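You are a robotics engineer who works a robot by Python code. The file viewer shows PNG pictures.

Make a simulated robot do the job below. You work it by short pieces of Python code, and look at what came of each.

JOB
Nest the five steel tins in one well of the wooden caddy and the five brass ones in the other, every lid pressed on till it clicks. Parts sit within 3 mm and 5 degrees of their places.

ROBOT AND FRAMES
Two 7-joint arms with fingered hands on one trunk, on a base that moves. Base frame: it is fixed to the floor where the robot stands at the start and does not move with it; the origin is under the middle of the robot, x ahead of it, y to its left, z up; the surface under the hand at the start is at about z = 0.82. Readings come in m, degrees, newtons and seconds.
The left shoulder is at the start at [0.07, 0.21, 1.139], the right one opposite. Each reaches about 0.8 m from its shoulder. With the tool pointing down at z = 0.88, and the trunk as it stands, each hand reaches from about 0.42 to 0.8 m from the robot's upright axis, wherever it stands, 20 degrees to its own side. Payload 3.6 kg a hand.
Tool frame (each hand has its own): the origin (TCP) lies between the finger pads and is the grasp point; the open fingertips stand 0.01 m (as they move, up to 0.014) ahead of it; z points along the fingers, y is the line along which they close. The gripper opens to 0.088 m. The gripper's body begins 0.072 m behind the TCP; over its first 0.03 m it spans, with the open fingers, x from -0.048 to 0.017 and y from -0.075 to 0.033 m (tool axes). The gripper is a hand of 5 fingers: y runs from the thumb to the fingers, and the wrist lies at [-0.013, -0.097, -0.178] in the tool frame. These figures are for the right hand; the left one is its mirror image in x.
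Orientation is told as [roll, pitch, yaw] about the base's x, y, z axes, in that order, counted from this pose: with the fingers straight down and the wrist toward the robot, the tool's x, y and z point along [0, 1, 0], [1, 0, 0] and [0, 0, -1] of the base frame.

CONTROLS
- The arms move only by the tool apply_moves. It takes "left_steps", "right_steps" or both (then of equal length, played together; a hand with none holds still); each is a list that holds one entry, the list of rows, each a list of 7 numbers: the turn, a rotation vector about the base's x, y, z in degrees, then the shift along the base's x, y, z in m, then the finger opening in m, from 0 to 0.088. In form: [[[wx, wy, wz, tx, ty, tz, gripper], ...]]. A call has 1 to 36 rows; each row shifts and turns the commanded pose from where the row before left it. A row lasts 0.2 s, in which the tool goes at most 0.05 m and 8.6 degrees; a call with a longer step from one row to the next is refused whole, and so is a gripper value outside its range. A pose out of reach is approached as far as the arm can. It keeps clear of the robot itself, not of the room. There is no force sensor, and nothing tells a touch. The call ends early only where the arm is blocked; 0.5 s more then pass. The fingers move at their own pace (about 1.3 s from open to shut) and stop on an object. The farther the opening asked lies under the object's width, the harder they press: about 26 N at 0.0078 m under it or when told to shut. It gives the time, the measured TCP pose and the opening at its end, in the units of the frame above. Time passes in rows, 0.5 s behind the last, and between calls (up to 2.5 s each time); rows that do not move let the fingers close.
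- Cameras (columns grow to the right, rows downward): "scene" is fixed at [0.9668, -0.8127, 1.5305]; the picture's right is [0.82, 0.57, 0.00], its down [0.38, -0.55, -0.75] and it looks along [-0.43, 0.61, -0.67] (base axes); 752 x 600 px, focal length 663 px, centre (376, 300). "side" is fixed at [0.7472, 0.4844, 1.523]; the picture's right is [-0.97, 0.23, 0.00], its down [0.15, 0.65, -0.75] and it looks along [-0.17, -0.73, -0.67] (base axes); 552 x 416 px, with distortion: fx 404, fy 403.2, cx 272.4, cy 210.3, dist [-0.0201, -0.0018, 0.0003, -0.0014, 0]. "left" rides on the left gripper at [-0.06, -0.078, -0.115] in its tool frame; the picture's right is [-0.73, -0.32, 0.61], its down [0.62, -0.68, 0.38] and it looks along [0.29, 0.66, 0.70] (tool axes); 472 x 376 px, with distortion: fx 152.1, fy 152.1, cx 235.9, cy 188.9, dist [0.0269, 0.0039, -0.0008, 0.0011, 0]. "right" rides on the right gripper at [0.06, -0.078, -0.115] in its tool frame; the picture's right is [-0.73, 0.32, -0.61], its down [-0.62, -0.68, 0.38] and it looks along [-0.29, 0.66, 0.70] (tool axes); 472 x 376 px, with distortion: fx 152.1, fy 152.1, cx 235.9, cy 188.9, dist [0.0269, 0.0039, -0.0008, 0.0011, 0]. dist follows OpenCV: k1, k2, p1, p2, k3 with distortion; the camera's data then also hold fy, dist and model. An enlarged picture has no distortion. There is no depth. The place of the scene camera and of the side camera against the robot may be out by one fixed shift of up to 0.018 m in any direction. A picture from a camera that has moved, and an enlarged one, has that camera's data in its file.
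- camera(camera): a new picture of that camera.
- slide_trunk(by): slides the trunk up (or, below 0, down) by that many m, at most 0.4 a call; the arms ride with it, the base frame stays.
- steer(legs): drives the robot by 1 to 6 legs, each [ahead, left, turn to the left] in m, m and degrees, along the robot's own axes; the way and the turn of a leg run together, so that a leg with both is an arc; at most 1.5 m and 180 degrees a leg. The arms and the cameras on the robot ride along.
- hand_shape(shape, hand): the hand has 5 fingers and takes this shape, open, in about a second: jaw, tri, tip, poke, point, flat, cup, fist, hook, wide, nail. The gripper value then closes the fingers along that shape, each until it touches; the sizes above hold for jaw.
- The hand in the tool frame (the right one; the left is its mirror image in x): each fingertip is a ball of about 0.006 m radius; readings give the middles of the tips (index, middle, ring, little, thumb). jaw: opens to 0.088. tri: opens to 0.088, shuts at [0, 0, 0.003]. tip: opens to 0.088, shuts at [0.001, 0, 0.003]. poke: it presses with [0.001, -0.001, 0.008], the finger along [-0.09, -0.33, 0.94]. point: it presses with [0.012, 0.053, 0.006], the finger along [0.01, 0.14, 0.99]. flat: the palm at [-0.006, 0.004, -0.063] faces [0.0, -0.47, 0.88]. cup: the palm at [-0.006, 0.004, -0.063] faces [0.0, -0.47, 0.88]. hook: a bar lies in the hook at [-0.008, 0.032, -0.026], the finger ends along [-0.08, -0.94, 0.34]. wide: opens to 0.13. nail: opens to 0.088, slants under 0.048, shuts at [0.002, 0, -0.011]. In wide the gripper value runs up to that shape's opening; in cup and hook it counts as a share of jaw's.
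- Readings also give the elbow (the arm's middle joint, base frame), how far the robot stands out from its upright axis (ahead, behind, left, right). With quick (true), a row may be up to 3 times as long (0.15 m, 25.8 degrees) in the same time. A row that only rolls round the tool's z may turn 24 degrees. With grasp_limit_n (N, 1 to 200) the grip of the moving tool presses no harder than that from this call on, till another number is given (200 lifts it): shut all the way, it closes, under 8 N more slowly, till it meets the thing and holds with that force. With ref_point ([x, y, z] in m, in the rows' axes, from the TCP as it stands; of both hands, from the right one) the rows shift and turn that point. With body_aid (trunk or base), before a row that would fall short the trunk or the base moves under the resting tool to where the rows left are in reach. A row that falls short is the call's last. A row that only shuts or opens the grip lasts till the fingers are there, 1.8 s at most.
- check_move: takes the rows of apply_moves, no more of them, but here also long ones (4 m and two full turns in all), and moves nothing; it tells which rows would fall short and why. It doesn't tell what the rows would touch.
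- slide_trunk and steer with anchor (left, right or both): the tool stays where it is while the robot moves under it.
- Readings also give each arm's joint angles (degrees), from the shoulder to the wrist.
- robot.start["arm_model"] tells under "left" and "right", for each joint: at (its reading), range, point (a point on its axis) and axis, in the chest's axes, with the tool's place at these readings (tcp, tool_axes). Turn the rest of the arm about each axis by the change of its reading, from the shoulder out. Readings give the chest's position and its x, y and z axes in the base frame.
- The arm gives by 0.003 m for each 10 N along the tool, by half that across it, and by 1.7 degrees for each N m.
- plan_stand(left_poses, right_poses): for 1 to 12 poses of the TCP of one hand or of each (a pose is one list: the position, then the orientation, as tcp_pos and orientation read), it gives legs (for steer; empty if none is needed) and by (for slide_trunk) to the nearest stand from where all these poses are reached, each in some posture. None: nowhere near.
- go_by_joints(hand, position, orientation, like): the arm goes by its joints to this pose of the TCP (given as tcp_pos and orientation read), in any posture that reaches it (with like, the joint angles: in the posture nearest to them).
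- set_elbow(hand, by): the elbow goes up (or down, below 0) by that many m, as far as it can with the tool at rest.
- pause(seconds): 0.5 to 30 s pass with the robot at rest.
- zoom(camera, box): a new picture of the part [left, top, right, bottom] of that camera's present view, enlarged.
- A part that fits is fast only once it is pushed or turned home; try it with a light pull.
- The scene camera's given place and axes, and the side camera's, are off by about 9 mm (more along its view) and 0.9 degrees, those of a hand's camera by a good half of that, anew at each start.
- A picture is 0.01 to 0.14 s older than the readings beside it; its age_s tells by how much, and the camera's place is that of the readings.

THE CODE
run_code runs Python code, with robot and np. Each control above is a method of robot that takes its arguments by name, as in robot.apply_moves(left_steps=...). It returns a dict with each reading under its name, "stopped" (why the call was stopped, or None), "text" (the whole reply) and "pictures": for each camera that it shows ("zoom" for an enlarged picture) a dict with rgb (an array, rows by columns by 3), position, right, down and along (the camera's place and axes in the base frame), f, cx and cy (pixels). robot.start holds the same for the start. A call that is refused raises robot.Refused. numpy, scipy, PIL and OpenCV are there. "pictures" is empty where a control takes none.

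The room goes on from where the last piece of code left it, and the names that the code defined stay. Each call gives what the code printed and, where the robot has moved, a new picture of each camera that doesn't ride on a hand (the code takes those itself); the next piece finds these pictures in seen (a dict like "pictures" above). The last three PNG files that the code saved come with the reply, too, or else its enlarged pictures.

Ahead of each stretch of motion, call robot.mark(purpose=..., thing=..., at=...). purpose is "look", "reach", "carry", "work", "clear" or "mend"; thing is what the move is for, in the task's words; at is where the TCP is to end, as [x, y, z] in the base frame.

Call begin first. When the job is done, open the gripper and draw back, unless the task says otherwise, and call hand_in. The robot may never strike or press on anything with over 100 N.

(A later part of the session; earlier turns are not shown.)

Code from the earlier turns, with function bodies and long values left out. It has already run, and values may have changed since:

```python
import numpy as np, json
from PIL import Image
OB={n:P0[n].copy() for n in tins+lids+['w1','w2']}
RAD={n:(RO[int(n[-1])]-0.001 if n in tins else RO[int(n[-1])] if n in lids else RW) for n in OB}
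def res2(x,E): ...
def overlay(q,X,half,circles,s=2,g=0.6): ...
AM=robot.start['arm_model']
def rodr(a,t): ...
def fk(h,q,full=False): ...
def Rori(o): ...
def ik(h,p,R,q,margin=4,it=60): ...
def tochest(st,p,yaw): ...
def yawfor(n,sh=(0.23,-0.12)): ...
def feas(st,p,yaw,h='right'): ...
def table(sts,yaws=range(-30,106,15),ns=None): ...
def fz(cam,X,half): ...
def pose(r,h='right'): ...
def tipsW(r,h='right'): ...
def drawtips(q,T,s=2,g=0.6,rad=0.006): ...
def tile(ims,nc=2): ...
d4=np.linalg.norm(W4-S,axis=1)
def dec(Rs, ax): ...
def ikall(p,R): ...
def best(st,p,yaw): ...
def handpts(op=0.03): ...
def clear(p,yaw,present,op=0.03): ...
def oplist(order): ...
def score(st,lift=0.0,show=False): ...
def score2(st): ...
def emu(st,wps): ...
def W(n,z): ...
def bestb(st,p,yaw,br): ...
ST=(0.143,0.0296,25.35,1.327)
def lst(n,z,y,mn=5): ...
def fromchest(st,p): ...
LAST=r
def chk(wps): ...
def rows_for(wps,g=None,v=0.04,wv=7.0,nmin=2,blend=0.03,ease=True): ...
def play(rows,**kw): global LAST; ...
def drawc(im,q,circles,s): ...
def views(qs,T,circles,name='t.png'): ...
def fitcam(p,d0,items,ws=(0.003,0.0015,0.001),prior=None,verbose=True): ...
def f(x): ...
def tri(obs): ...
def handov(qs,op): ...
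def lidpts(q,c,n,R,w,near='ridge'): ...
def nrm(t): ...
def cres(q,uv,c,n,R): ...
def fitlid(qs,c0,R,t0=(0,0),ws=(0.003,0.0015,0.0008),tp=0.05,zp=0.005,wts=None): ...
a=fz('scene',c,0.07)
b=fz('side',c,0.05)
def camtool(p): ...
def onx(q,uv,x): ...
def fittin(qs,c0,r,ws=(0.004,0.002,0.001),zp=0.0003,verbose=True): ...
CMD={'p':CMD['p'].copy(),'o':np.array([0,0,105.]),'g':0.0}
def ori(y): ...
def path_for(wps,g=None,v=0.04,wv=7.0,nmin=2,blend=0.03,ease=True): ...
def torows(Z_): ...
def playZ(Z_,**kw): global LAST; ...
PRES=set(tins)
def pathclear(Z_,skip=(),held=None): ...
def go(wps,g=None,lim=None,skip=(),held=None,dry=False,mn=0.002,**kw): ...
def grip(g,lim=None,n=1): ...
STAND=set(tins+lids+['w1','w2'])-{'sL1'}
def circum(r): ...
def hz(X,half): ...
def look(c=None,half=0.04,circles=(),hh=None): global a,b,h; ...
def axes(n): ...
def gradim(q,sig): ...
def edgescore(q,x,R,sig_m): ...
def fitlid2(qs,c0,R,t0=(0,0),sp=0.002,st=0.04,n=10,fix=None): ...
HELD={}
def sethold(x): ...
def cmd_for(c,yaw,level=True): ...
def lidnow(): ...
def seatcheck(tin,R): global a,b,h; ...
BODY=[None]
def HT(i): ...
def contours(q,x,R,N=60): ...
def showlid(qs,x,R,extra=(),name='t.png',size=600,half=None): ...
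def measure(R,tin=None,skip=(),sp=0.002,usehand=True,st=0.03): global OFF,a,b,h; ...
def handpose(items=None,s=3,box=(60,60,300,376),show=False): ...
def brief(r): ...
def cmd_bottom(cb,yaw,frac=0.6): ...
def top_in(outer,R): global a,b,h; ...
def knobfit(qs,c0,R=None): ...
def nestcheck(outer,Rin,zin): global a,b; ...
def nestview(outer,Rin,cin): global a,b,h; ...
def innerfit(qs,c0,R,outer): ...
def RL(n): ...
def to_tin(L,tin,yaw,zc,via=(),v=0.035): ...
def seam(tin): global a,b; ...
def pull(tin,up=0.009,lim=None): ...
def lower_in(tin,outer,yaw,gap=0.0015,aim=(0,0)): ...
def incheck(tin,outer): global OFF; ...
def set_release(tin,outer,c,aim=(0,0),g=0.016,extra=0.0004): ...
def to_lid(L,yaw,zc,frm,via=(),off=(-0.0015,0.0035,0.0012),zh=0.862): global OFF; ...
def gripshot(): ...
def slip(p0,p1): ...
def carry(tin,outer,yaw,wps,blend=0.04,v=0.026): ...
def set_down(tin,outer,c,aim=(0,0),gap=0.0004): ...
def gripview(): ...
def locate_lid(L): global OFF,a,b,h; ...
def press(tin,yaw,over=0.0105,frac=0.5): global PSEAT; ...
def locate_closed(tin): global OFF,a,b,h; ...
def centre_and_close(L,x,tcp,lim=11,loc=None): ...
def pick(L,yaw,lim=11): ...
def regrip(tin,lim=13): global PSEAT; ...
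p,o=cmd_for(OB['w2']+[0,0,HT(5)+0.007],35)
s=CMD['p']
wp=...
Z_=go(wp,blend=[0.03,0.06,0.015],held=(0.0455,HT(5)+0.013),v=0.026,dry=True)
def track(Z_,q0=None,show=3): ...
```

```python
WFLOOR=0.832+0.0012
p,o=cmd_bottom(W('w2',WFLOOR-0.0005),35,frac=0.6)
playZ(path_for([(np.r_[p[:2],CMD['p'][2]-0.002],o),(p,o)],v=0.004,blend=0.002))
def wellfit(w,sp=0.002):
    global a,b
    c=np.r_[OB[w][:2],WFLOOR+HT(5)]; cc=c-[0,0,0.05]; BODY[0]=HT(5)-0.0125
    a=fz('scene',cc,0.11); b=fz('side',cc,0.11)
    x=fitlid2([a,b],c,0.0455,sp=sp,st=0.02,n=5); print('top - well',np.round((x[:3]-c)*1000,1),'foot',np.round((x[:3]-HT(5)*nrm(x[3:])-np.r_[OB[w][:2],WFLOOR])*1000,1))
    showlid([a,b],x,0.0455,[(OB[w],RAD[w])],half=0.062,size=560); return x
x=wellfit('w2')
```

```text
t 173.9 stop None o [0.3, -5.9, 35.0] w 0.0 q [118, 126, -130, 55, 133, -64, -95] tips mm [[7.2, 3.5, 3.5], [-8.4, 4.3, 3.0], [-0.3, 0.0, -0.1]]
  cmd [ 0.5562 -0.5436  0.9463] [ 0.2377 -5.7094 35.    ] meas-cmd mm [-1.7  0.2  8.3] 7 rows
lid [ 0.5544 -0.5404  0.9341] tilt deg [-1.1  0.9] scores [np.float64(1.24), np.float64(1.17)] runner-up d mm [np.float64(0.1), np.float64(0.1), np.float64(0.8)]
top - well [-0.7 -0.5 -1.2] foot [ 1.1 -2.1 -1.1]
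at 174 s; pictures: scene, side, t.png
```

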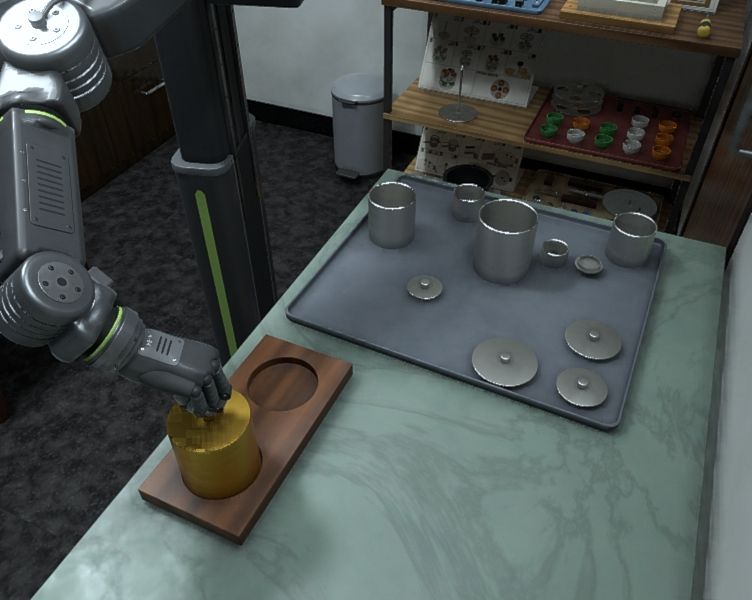

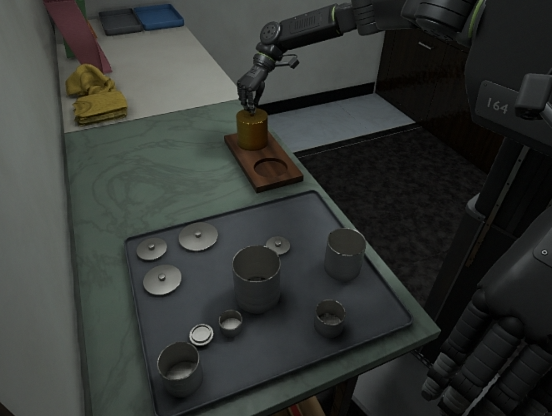

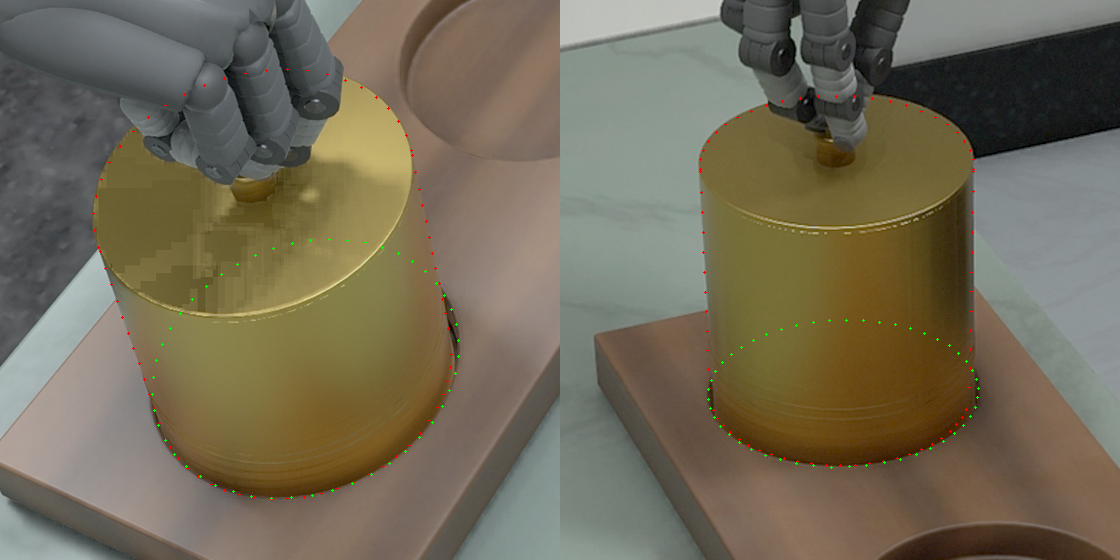

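```python
OFF=np.array([-0.003,0.0025,0.001])
# the overturned lid, from the fixed cameras
c0=np.array([0.776,0.072,0.840]); a=fz('scene',c0,0.03); b=fz('side',c0,0.03); BODY[0]=None
xl=fitlid2([a,b],c0,0.0215,sp=0.003,st=0.02,n=10); showlid([a,b],xl,0.0215,name='t2.png',size=450)
OB['s1']=fittin([fz('scene',OB['s1'],0.03),fz('side',OB['s1'],0.03)],OB['s1'],RAD['s1'],ws=(0.002,0.001),zp=1e-5)
for y in (-50,-40,-30,-20,100,110): print(y,clear(np.r_[xl[:2],0.848],y,PRES,0.046),best(ST,np.r_[xl[:2],0.848],y)[0].round())
s=CMD['p']; hov=np.r_[xl[:2],0.872]-OFF
wp=[(s+[0,0,0.035],CMD['o']),(np.array([0.66,-0.3,0.985]),[0,-2,20]),(np.r_[hov[:2],0.95],[0,-1,-35]),(hov,[0,-1,-35])]
Z_=go(wp,g=[0.0,0.046,0.046,0.046],blend=[0.012,0.08,0.04],v=0.045,dry=True); _=track(Z_)
```

```text
lid [0.7773 0.0708 0.8404] tilt deg [-0.  -0.6] scores [np.float64(0.74), np.float64(0.99)] runner-up d mm [np.float64(0.0), np.float64(0.0), np.float64(0.0)]
tin [0.7207 0.0626 0.855 ] inl 87 / 141
-50 (np.float64(0.019850142524169802), 's1') 14.0
-40 (np.float64(0.013952474465286182), 's1') 18.0
-30 (np.float64(0.00799945475924428), 's1') 20.0
-20 (np.float64(0.002472423757120517), 's1') 23.0
Traceback (most recent call last):
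  File "code90", line 7, in <module>
    for y in (-50,-40,-30,-20,100,110): print(y,clear(np.r_[xl[:2],0.848],y,PRES,0.046),best(ST,np.r_[xl[:2],0.848],y)[0].round())
                                                                                        ^^^^^^^^^^^^^^^^^^^^^^^^^^^^^^^^^^^^^^^
AttributeError: 'int' object has no attribute 'round'
at 174 s; pictures: t2.png
```

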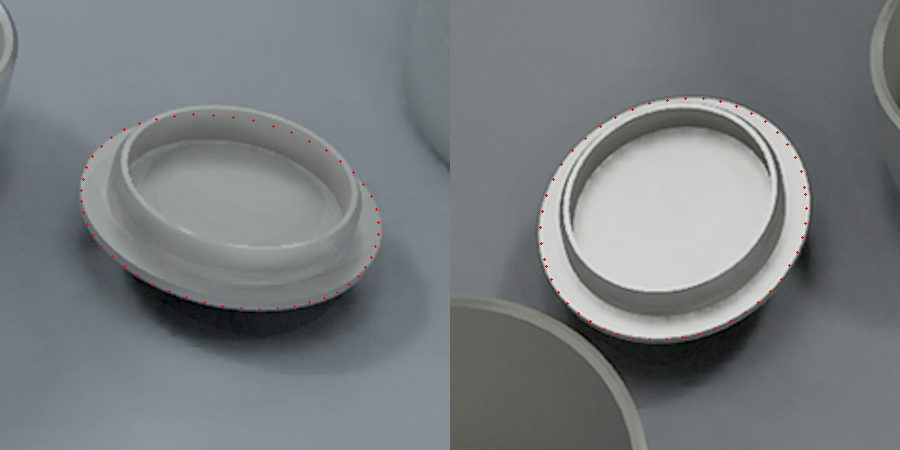

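```python
import inspect
names=[k for k,v in globals().items() if inspect.isfunction(v) and v.__module__ in (None,'__main__',globals().get('__name__'))]
s_=robot.camera(camera='scene'); d_=robot.camera(camera='side'); l_=robot.camera(camera='left')
print(s_['text'][:2500])
Image.fromarray(s_['pictures']['scene']['rgb']).save('t.png'); Image.fromarray(np.hstack([d_['pictures']['side']['rgb'][:376],l_['pictures']['left']['rgb']])).save('t2.png')
```

```text
taken
at 174 s; pictures: t.png, t2.png
```

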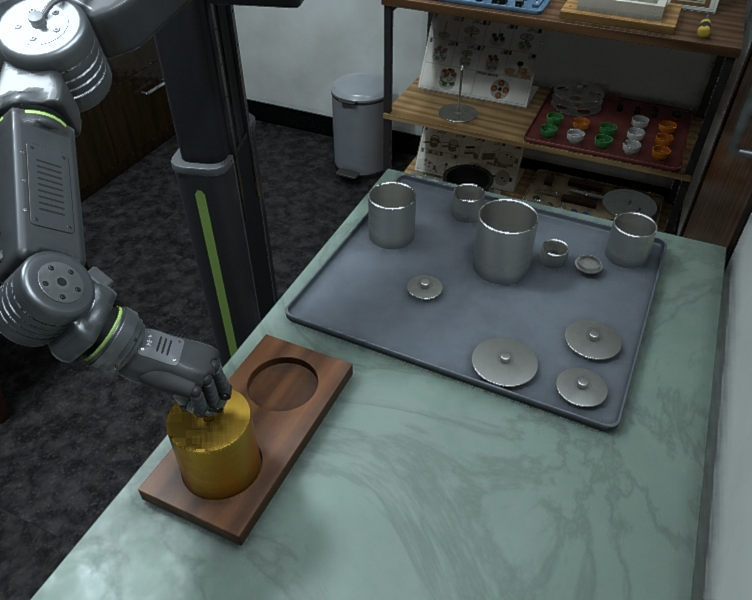

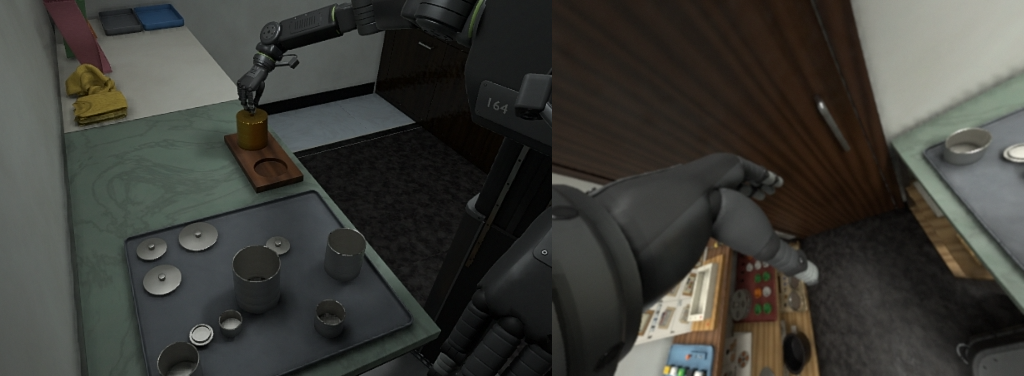

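```python
print('d4 max',d4.max(), AM['left']['rg'].T, AM['right']['rg'].T)
print({k:v for k,v in LAST.items() if k not in ('text','pictures')})
def ikL(st,p,o,q0,h='left',margin=4):
    Rz=rodr(np.array([0,0,1.]),np.radians(st[2])); return ik(h,Rz.T@(np.array(p)-[st[0],st[1],st[3]]),Rz.T@Rori(o),q0,margin=margin,it=100)
qL=np.array(LAST['left_joint angles'],float)
for cz in (1.327,1.25,1.18,1.137):
    for yaw in (0,-20,-40,-60):
        q,e=ikL((0.143,0.028,25.35,cz),[xl[0],xl[1],0.843],[0,0,yaw],qL); print(cz,yaw,np.round(q).astype(int),round(e*1000,1))
```

```text
d4 max 0.600979021438259 [[ -66.  -23. -147.    2. -164.  -81. -172.]
 [ 170.  147.  147.  144.  164.   81.  172.]] [[ -66.  -23. -147.    2. -164.  -81. -172.]
 [ 170.  147.  147.  144.  164.   81.  172.]]
{'stopped': None, 'time': 173.9, 'left_tcp_pos': [0.5758, 0.3894, 1.2605], 'left_orientation': [0.0, 0.1, 25.4], 'left_width': 0.0877, 'left_shape': 'jaw', 'left_fingertips': [[-0.0042, 0.0497, 0.002], [0.0095, 0.0504, 0.0028], [0.0232, 0.0499, 0.0], [0.0353, 0.048, -0.0153], [-0.0001, -0.05, 0.0007]], 'left_joint angles': [106.7, 43.4, -90.5, 107.0, 71.5, -80.8, 65.2], 'left_elbow': [0.2419, 0.519, 1.3959], 'right_tcp_pos': [0.5545, -0.5434, 0.9546], 'right_orientation': [0.3, -5.9, 35.0], 'right_width': 0.0, 'right_shape': 'tri', 'right_fingertips': [[0.0072, 0.0035, 0.0035], [-0.0084, 0.0043, 0.003], [-0.0208, -0.0056, -0.0485], [-0.0296, -0.0068, -0.0535], [-0.0003, 0.0, -0.0001]], 'right_joint angles': [117.7, 126.3, -129.8, 54.6, 133.3, -63.6, -95.3], 'right_elbow': [0.2802, -0.4254, 1.236], "right joints allow a turn about the tool's z of": [80.0, -20.0], 'trunk travel left (down, up)': [-0.863, 0.077], 'robot x, y, heading': [0.1385, 0.0284, 25.3], 'stands out': [0.614, 0.267, 0.464, 0.766], 'chest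 position': [0.1392, 0.0271, 1.3268], 'chest axes': [[0.9038, 0.4279, -0.0003], [-0.4279, 0.9038, -0.0009], [-0.0001, 0.0009, 1.0]]}
1.327 0 [ 50 -19 -75  28  16 -32  47] 77.2
1.327 -20 [ 52 -19 -78  24  42 -24  12] 70.5
1.327 -40 [  58  -19 -101   22   93  -20  -28] 74.4
1.327 -60 [  59  -19 -100   20  115  -27  -65] 86.0
1.25 0 [ 58 -19 -84  31  33 -41  46] 52.5
1.25 -20 [ 60 -19 -84  28  54 -33  12] 42.7
1.25 -40 [ 64 -19 -94  20 100 -30 -36] 59.1
1.25 -60 [ 66 -19 -99  20 117 -35 -62] 65.1
1.18 0 [  73  -19 -100   37   54  -45   52] 45.6
1.18 -20 [  73  -19 -101   33   73  -36   18] 32.1
1.18 -40 [ 70 -19 -86  20  98 -39 -36] 55.3
1.18 -60 [  74  -19 -102   20  128  -42  -62] 53.7
1.137 0 [  79  -19 -101   40   59  -49   51] 38.2
1.137 -20 [ 78 -19 -99  35  77 -41  18] 22.4
1.137 -40 [ 78 -19 -97  31  98 -40 -19] 22.4
1.137 -60 [ 74 -19 -81  26  97 -49 -49] 38.3
at 174 s; pictures: none, as the robot has not moved
```

```python
STC=(0.1392,0.0271,25.35,1.3268); RzC=rodr(np.array([0,0,1.]),np.radians(STC[2]))
def follow(h,q,P0,P1,n=10):
    q=np.array(q,float); worst=99; emax=0; rg=AM[h]['rg']
    for t in np.linspace(0,1,n+1)[1:]:
        z=(1-t)*np.array(P0)+t*np.array(P1)
        q,e=ik(h,RzC.T@(z[:3]-[STC[0],STC[1],STC[3]]),RzC.T@Rori(z[3:6]),q,margin=6,it=25); emax=max(emax,e)
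    mg=np.minimum(q-rg[:,0],rg[:,1]-q).min()
    return q,emax,mg
s=CMD['p']; hov=np.r_[xl[:2],0.872]-OFF
wp=[(s+[0,0,0.035],CMD['o']),(np.array([0.66,-0.3,0.985]),[0,-2,20]),(np.r_[hov[:2],0.95],[0,-1,-40]),(hov,[0,-1,-40])]
Z_=go(wp,g=[0,0.046,0.046,0.046],blend=[0.012,0.08,0.04],v=0.045,dry=True); out=track(Z_)
qR0=out[-1,:7]; PR0=np.r_[hov,0,-1,-40]; PL0=np.r_[LAST['left_tcp_pos'],0,0,25.4]
res_=[]
import itertools,time
t0=time.time()
for x,y,z,psi in itertools.product((0.56,0.62,0.68),(0.0,0.06,0.12),(1.04,1.12),(-15,5,25,45)):
    for phi in (-20,0,20):
        qr,er,mr=follow('right',qR0,PR0,[x,y,z,90+phi,0,psi],8)
        if er>0.001: continue
        ql,el,ml=follow('left',qL,PL0,[x,y,z,-90+phi,0,psi],8)
        if el>0.001: continue
        res_.append((round(min(mr,ml)),x,y,z,psi,phi,np.round(qr).astype(int).tolist(),np.round(ql).astype(int).tolist()))
res_.sort(reverse=True); print(len(res_),time.time()-t0)
for r_ in res_[:25]: print(r_)
```

```text
clear (np.float64(0.019), 's1', array([0.7803, 0.0683, 0.871 ])) 
NOT MOVED: every row is in reach 19 rows
max joint step per row [56. 23. 37. 13. 36. 23. 31.] max err 205.3
[[ 119  126 -131   53  133  -64  -96    0]
 [ 105  129 -123   77  130  -50  -79    0]
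 [  82  118 -119  103  116  -17  -40    0]
 [ -29  116  -32  117  162   26  -39    0]
 [ -60  145  -13  112  162   34   11   50]
 [ -64  145    1  100  162   16   29  129]
 [ -64  145    5   94  162   -1   38  200]]
0 55.67152118682861
at 174 s; pictures: scene, side
```

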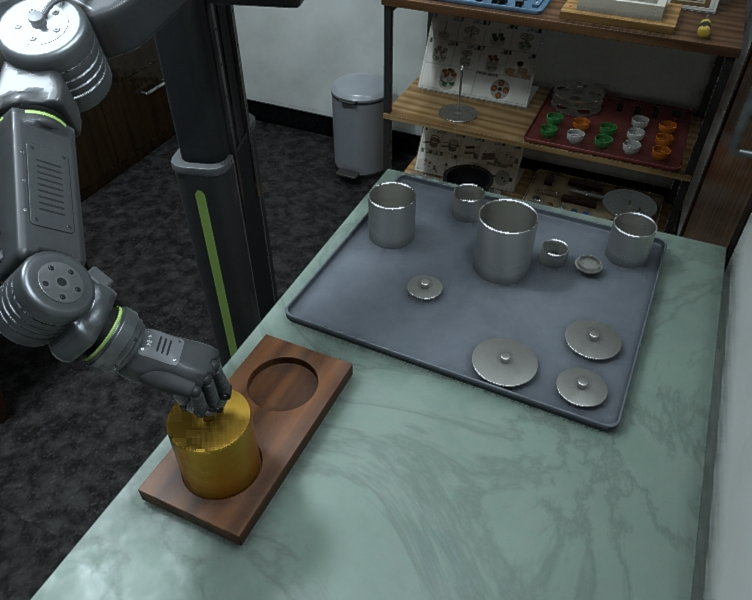

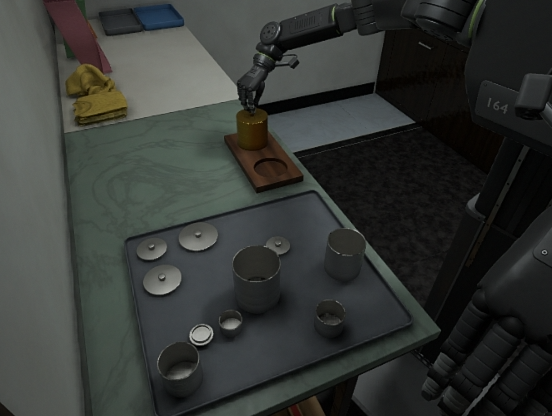

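```python
OFF=np.array([-0.002,0.003,0.001]); s=CMD['p']; hov=np.r_[xl[:2],0.872]-OFF
robot.mark(purpose='mend',thing='smallest steel lid, which lies upside down',at=[float(xl[0]),float(xl[1]),0.839])
wp=[(s+[0,0,0.04],CMD['o']),(np.array([0.66,-0.3,0.99]),[0,-2,15]),(np.r_[hov[:2],0.955],[0,-1,-40]),(hov,[0,-1,-40])]
r=go(wp,g=[0,0.02,0.05,0.052],blend=[0.012,0.08,0.04],v=0.042)
x=wellfit('w2')
```

```text
clear (np.float64(0.0185), 's1', array([0.7793, 0.0678, 0.871 ])) 
t 179.8 stop None o [0.2, -0.9, -40.1] w 0.0496 q [75, 19, -122, 61, 56, -70, 129] tips mm [[7.6, 31.7, 3.0], [-7.3, 30.5, 2.5], [0.1, -31.6, 2.2]]
  cmd [0.7793 0.0678 0.871 ] [  0.  -1. -40.] meas-cmd mm [-1.7 -0.7  0.5] 21 rows
lid [ 0.5541 -0.5401  0.9355] tilt deg [-1.4  1.2] scores [np.float64(1.58), np.float64(0.51)] runner-up d mm [np.float64(0.1), np.float64(0.0), np.float64(0.2)]
top - well [-1.  -0.1  0.2] foot [ 1.5 -2.2  0.3]
at 180 s; pictures: scene, side, t.png
```

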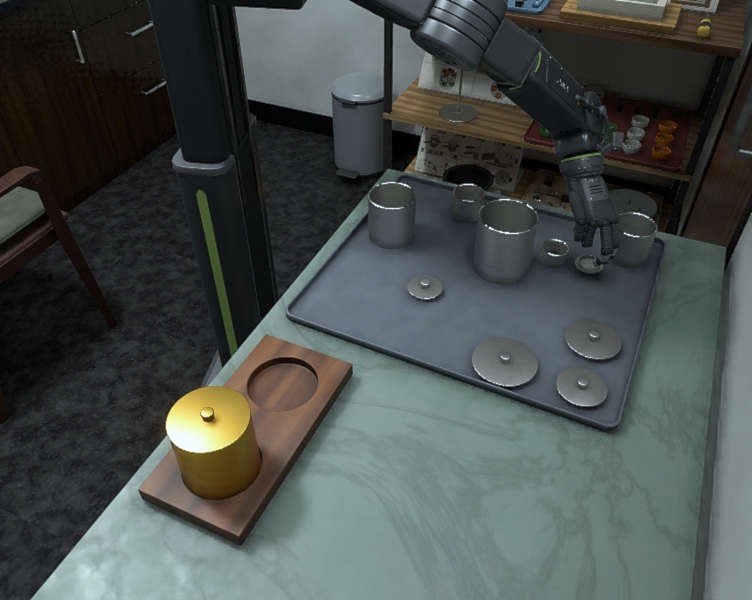

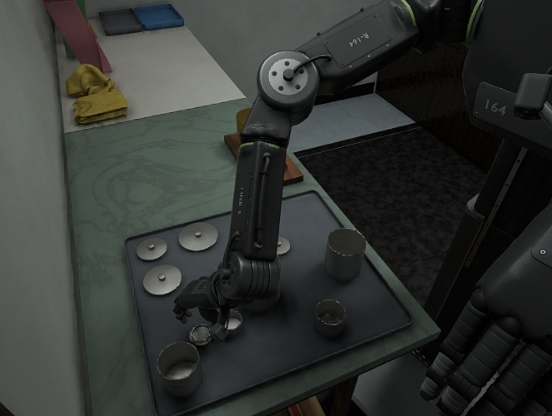

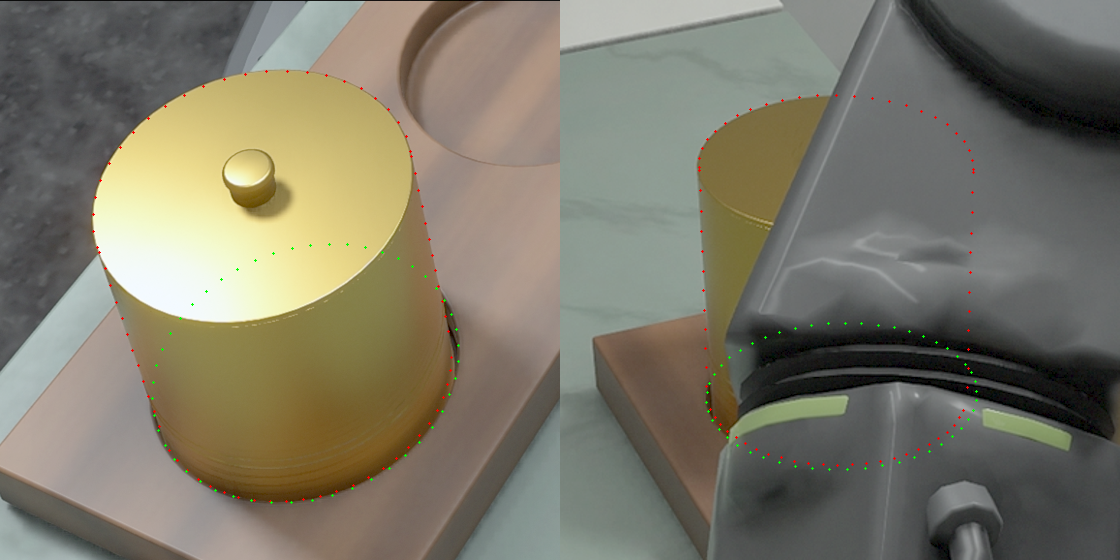

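```python
tcp,Rt,qh=handpose(); OFF=tcp-CMD['p']; BODY[0]=None
c=np.r_[xl[:2],0.8404]; R=RL('sL1')
a=fz('scene',c,0.035); b=fz('side',c,0.035); h=hz(c,0.05)
x=fitlid2([a,b,h],c,R,sp=0.002,st=0.005,n=4); print('moved',np.round((x[:3]-c)*1000,1),'in tool',np.round((x[:3]-tcp)@Rt*1000,1))
showlid([a,b,h],x,R,half=0.036)
XL1=x.copy()
def Zline(P0,P1,n): return np.linspace(np.array(P0,float),np.array(P1,float),n+1)
def ck(h,Ps):
    Z=np.vstack([Zline(a_,b_,3)[1:] for a_,b_ in zip(Ps[:-1],Ps[1:])]); Z=np.vstack([Ps[0],Z]); Z=np.c_[Z,np.full(len(Z),0.03)]
    return robot.check_move(**{h+'_steps':[torows(Z)]})
r_=ck('right',[np.r_[CMD['p'],CMD['o']],np.r_[CMD['p'][:2],0.96,CMD['o']],[0.62,0.06,1.06,90,0,25]]); print(r_['text'][:600]); print([k for k in r_])
r_=ck('left',[PL0,[0.62,0.06,1.06,-90,0,25]]); print(r_['text'][:600])
```

```text
fit [-0.7524 -0.0245 -0.3782] [3.5913 5.824  0.0727] n 136 med 0.42893045357978904
true tcp [0.7733 0.0677 0.8724] -cmd mm [-6.1 -0.1  1.4] -reading [-4.3  0.6  0.9]
lid [0.7769 0.0707 0.84  ] tilt deg [0.5 0.2] scores [np.float64(0.67), np.float64(0.76), np.float64(0.71)] runner-up d mm [np.float64(0.0), np.float64(0.5), np.float64(0.5)]
moved [-0.4 -0.1 -0.4] in tool [ 4.2  0.  32.5]
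every row is in reach
right fingertips at the last pose, as now bent (base frame): [[0.645, 0.076, 1.068], [0.645, 0.076, 1.053], [0.632, 0.015, 1.039], [0.634, 0.01, 1.03], [0.588, 0.048, 1.06]]
['stopped', 'text', 'every row is in reach', 'right fingertips at the last pose, as now bent (base frame)', 'pictures']
left hand would fall short: row 3 (row 3: the arm would meet the other arm; short by 0.067 m and 15.0 degrees; the last pose is in reach with the trunk moved by 0.05 m; with body_aid the robot looks for a place from which the rows are in reach)
left fingertips at the last pose, as now bent (base frame): [[0.665, 0.077, 1.066], [0.667, 0.077, 1.052], [0.665, 0.08, 1.038], [0.657, 0.093, 1.025], [0.575, 0.037, 1.061]]
at 180 s; pictures: scene, side, t.png
```

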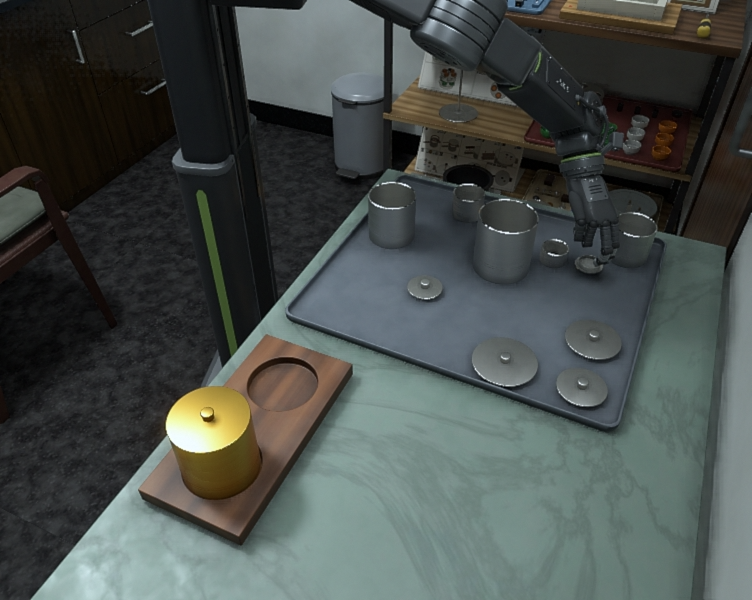

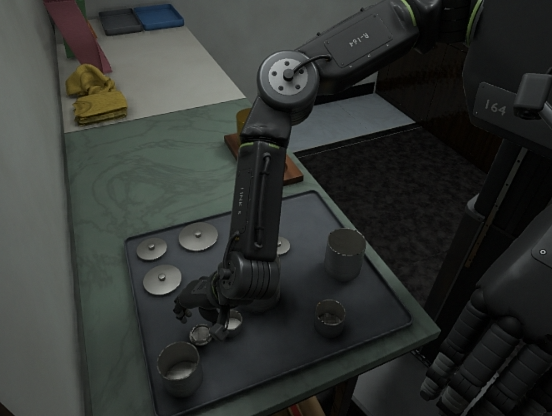

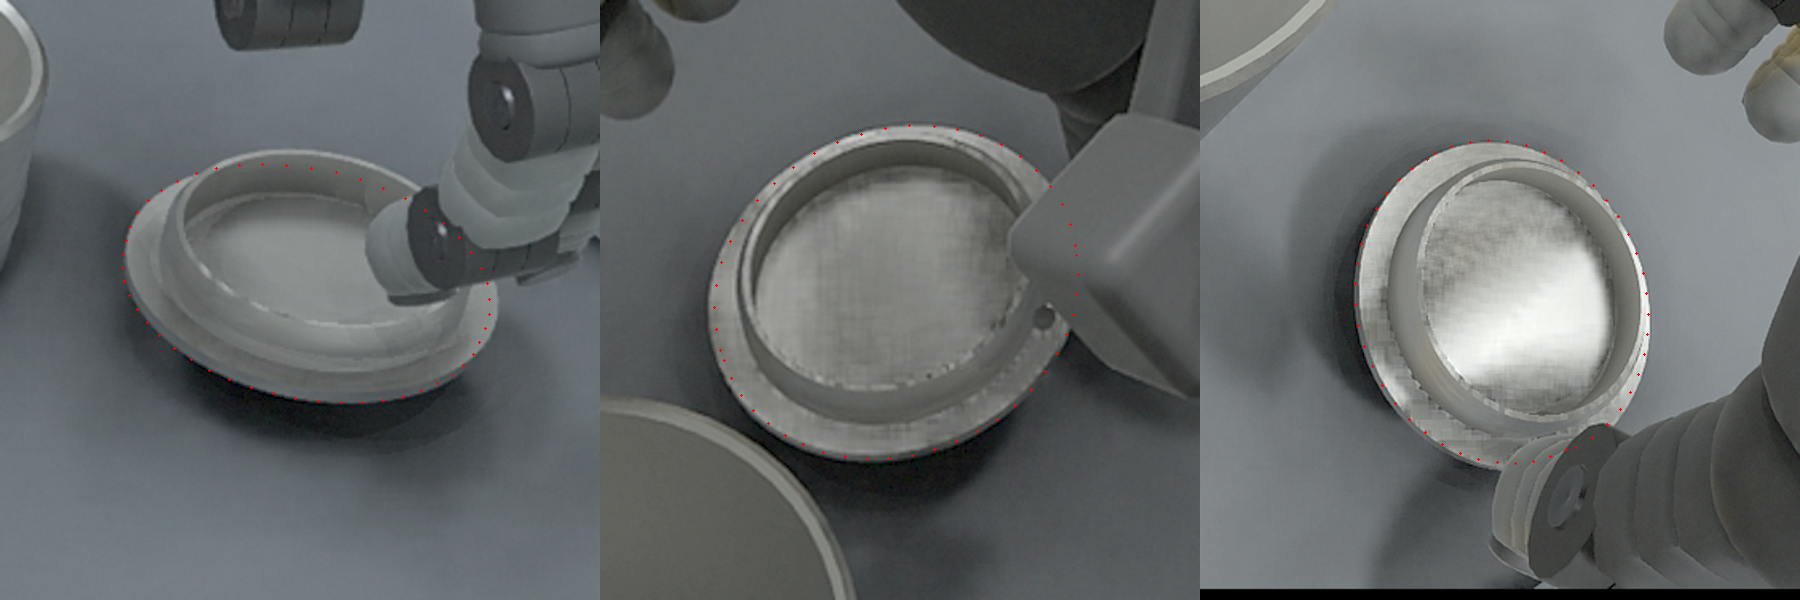

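```python
def ck2(PR,PL,n=3,gr=0.036,gl=0.02):
    kw={}
    for h,Ps,g in (('right',PR,gr),('left',PL,gl)):
        Z=np.vstack([Ps[0]]+[Zline(a_,b_,n)[1:] for a_,b_ in zip(Ps[:-1],Ps[1:])]); Z=np.c_[Z,np.full(len(Z),g)]; kw[h+'_steps']=[torows(Z)]
    t=robot.check_move(**kw)['text']; return ' | '.join(l for l in t.split('\n') if 'fingertips at' not in l)
P0=np.r_[CMD['p'],CMD['o']]; P1=np.r_[CMD['p'][:2],0.96,CMD['o']]
def hov_test(p,psi,phi=0,sep=0.018):
    oR=[90+phi,0,psi]; oL=[-90+phi,0,psi]; z=Rori(oR)[:,2]; p=np.array(p)
    R_=np.r_[p,oR]; La=np.r_[p+z*0.10,oL]; Lb=np.r_[p+z*sep,oL]
    return ck2([P0,P1,R_,R_,R_],[PL0,PL0,PL0,La,Lb])
for p in ([0.62,0.06,1.06],[0.60,0.10,1.06],[0.66,0.1,1.05],[0.577,0.233,1.08]):
    for psi in (5,25,45):
        print(p,psi,hov_test(p,psi)[:230])
```

```text
[0.62, 0.06, 1.06] 5 every row is in reach
[0.62, 0.06, 1.06] 25 every row is in reach
[0.62, 0.06, 1.06] 45 every row is in reach
[0.6, 0.1, 1.06] 5 every row is in reach
[0.6, 0.1, 1.06] 25 every row is in reach
[0.6, 0.1, 1.06] 45 every row is in reach
[0.66, 0.1, 1.05] 5 every row is in reach
[0.66, 0.1, 1.05] 25 every row is in reach
[0.66, 0.1, 1.05] 45 every row is in reach
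[0.577, 0.233, 1.08] 5 every row is in reach
[0.577, 0.233, 1.08] 25 every row is in reach
[0.577, 0.233, 1.08] 45 every row is in reach
at 180 s; pictures: scene, side
```

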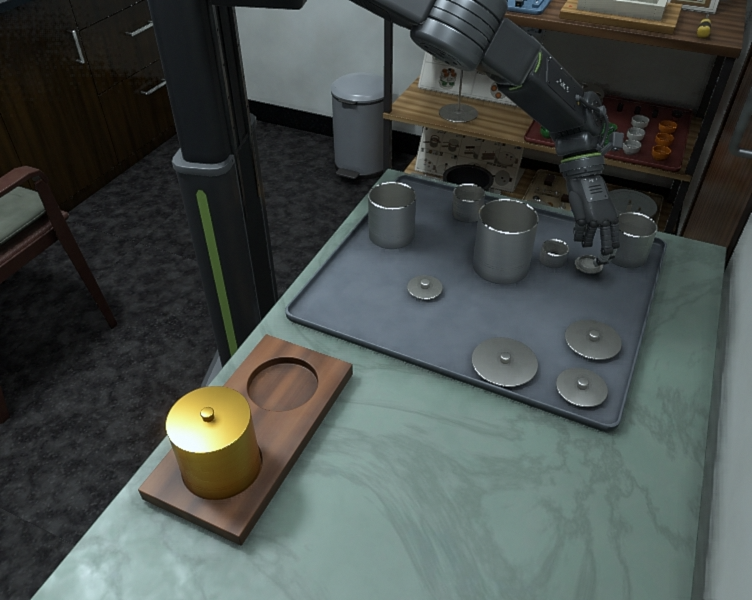

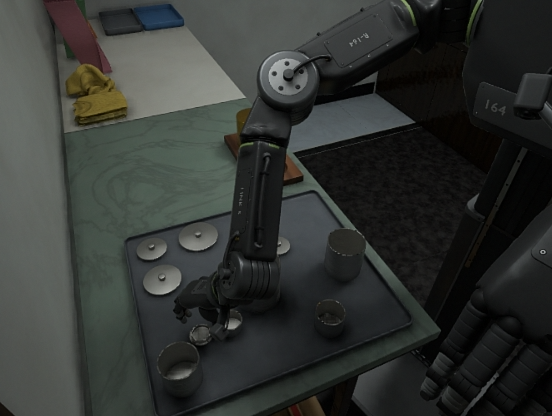

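```python
FL=np.array([0,0.0005,0.0022]); R_=Rori(CMD['o']); p=XL1[:3]-R_@FL-OFF
r=go([(np.r_[p[:2],CMD['p'][2]-0.008],CMD['o']),(p,CMD['o'])],g=[0.052,0.052],v=0.009,blend=0.004)
def locflip():
    global OFF,a,b,h
    tcp,Rt,qh=handpose(); OFF=tcp-CMD['p']; c=XL1[:3]; R=RL('sL1')
    a=fz('scene',c,0.035); b=fz('side',c,0.035); h=hz(c,0.055)
    x=fitlid2([a,b,h],c,R,sp=0.002,st=0.005,n=4); print('moved',np.round((x[:3]-c)*1000,1),'in tool',np.round((x[:3]-tcp)@Rt*1000,1))
    showlid([a,b,h],x,R,half=0.04,size=500); return x,tcp
x,tcp=locflip()
```

```text
clear (np.float64(0.0131), 's1', array([0.7826, 0.0711, 0.8408])) 
t 181.3 stop None o [0.1, -0.9, -40.1] w 0.05 q [70, 14, -123, 50, 58, -66, 127] tips mm [[7.6, 31.7, 3.0], [-7.3, 30.5, 2.5], [0.1, -31.6, 2.2]]
  cmd [0.7826 0.0711 0.8408] [  0.  -1. -40.] meas-cmd mm [-2.4 -0.   0.7] 6 rows
fit [-0.6851  0.033  -0.2897] [-0.3832  2.0061 -1.9024] n 138 med 0.4445315051558927
true tcp [0.776  0.0725 0.8428] -cmd mm [-6.6  1.4  2. ] -reading [-4.2  1.4  1.3]
lid [0.7771 0.0708 0.8398] tilt deg [-0.1  0.2] scores [np.float64(0.49), np.float64(0.66), np.float64(0.61)] runner-up d mm [np.float64(0.1), np.float64(0.1), np.float64(1.5)]
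moved [ 0.2  0.1 -0.2] in tool [-0.6  1.9  3.1]
at 181 s; pictures: scene, side, t.png
```

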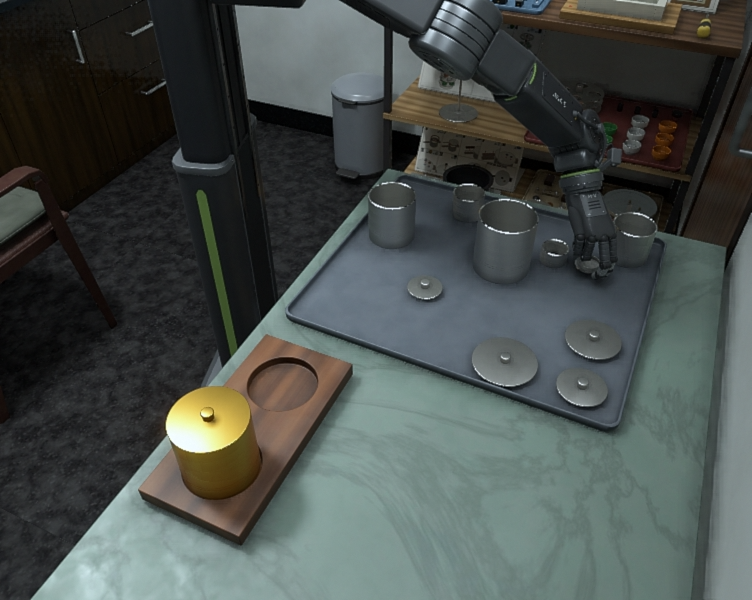

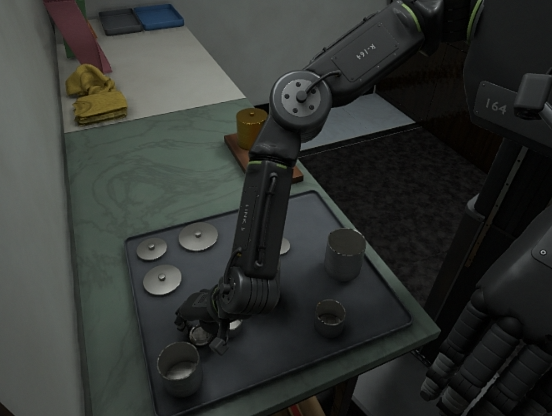

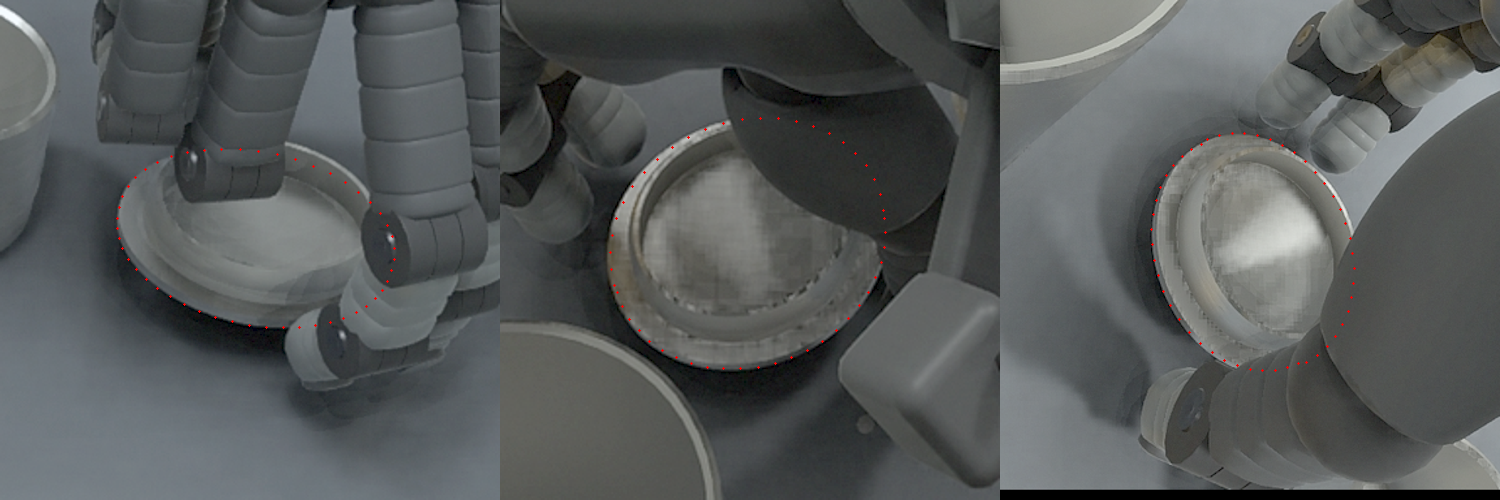

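```python
R_=Rori(CMD['o']); e=np.array([-0.0004,0.0012,0.0013])
Z_=path_for([(CMD['p']+R_@e,CMD['o'])],v=0.003); Zr=np.array([Z_[-1]]*2); Zr[1,6]=0.0
r=playZ(np.vstack([Z_,Zr]),grasp_limit_n=5); print(circum(LAST))
x,tcp=locflip()
```

```text
t 183.2 stop None o [0.1, -0.9, -40.1] w 0.0385 q [70, 15, -123, 50, 58, -65, 127] tips mm [[7.8, 24.6, 2.8], [-7.5, 25.6, 2.7], [-0.3, -26.6, 1.7]]
  cmd [0.7833 0.07   0.8395] [  0.  -1. -40.] meas-cmd mm [-1.8 -0.1  0.3] 4 rows
(array([-1.5, -0.2]), np.float64(26.5))
fit [-0.7426  0.0207 -0.3211] [1.2579 2.6066 0.1752] n 136 med 0.43848722135967066
true tcp [0.7761 0.0703 0.8416] -cmd mm [-7.2  0.2  2.1] -reading [-5.4  0.4  1.8]
lid [0.777  0.0708 0.84  ] tilt deg [0.1 0.2] scores [np.float64(0.41), np.float64(0.51), np.float64(0.51)] runner-up d mm [np.float64(0.0), np.float64(0.0), np.float64(2.5)]
moved [0.1 0.1 0.1] in tool [1.  0.3 1.6]
at 183 s; pictures: scene, side, t.png
```

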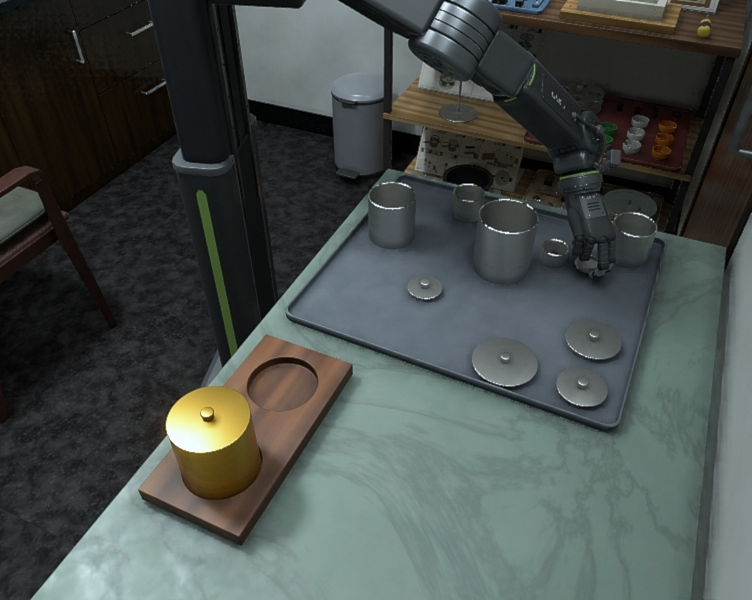

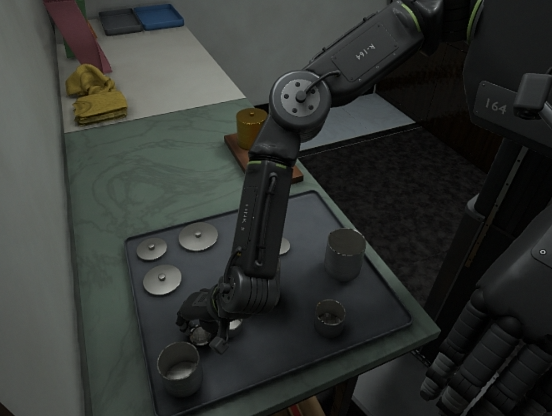

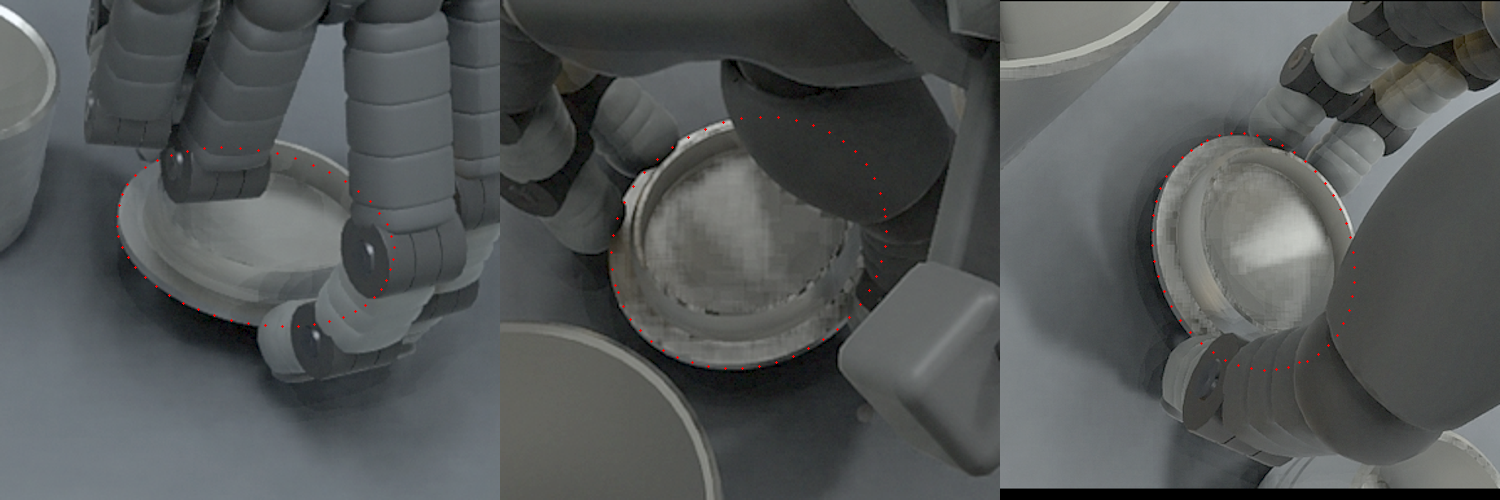

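```python
robot.mark(purpose='mend',thing='pass the upside-down steel lid to the left hand to turn it over',at=[0.63,0.10,1.03])
rl=robot.hand_shape(shape='tri',hand='left'); print(rl['left_fingertips'],rl['left_width'],rl['left_tcp_pos'],rl['left_orientation'],rl['right_width'])
HELD['c']=np.array([0.001,0.0003,0.0016]); HELD['n']=Rori(CMD['o']).T@np.array([0,0,1.])
r=playZ(path_for([(CMD['p']+[0,0,0.02],CMD['o'])],v=0.007))
x=measure(RL('sL1'),None)
```

```text
[[-0.0064, 0.0489, 0.0019], [0.0069, 0.0502, 0.0026], [0.021, -0.0055, -0.0432], [0.031, -0.0081, -0.0472], [-0.0001, -0.05, 0.0007]] 0.0865 [0.5781, 0.3898, 1.2595] [0.0, 0.1, 25.4] 0.0385
t 185.5 stop None o [0.2, -0.9, -40.1] w 0.0385 q [72, 17, -123, 56, 57, -68, 128] tips mm [[7.3, 24.5, 3.2], [-7.5, 25.6, 2.7], [-0.3, -26.6, 1.7]]
  cmd [0.7833 0.07   0.8595] [  0.  -1. -40.] meas-cmd mm [-2.  -0.8 -0.5] 5 rows
fit [-0.7386 -0.0593 -0.3476] [-1.4729  2.4824  0.2794] n 141 med 0.4340715158587848
true tcp [0.7762 0.071  0.8601] -cmd mm [-7.1  0.9  0.6] -reading [-5.1  1.8  1.1]
lid [0.7771 0.0711 0.8581] tilt deg [2.1 2. ] scores [np.float64(0.3), np.float64(0.39), np.float64(0.41)] runner-up d mm [np.float64(0.0), np.float64(0.1), np.float64(1.2)]
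lid in tool mm [0.6 0.6 2. ] change [-0.4  0.3  0.4]
at 186 s; pictures: scene, side, t.png
```

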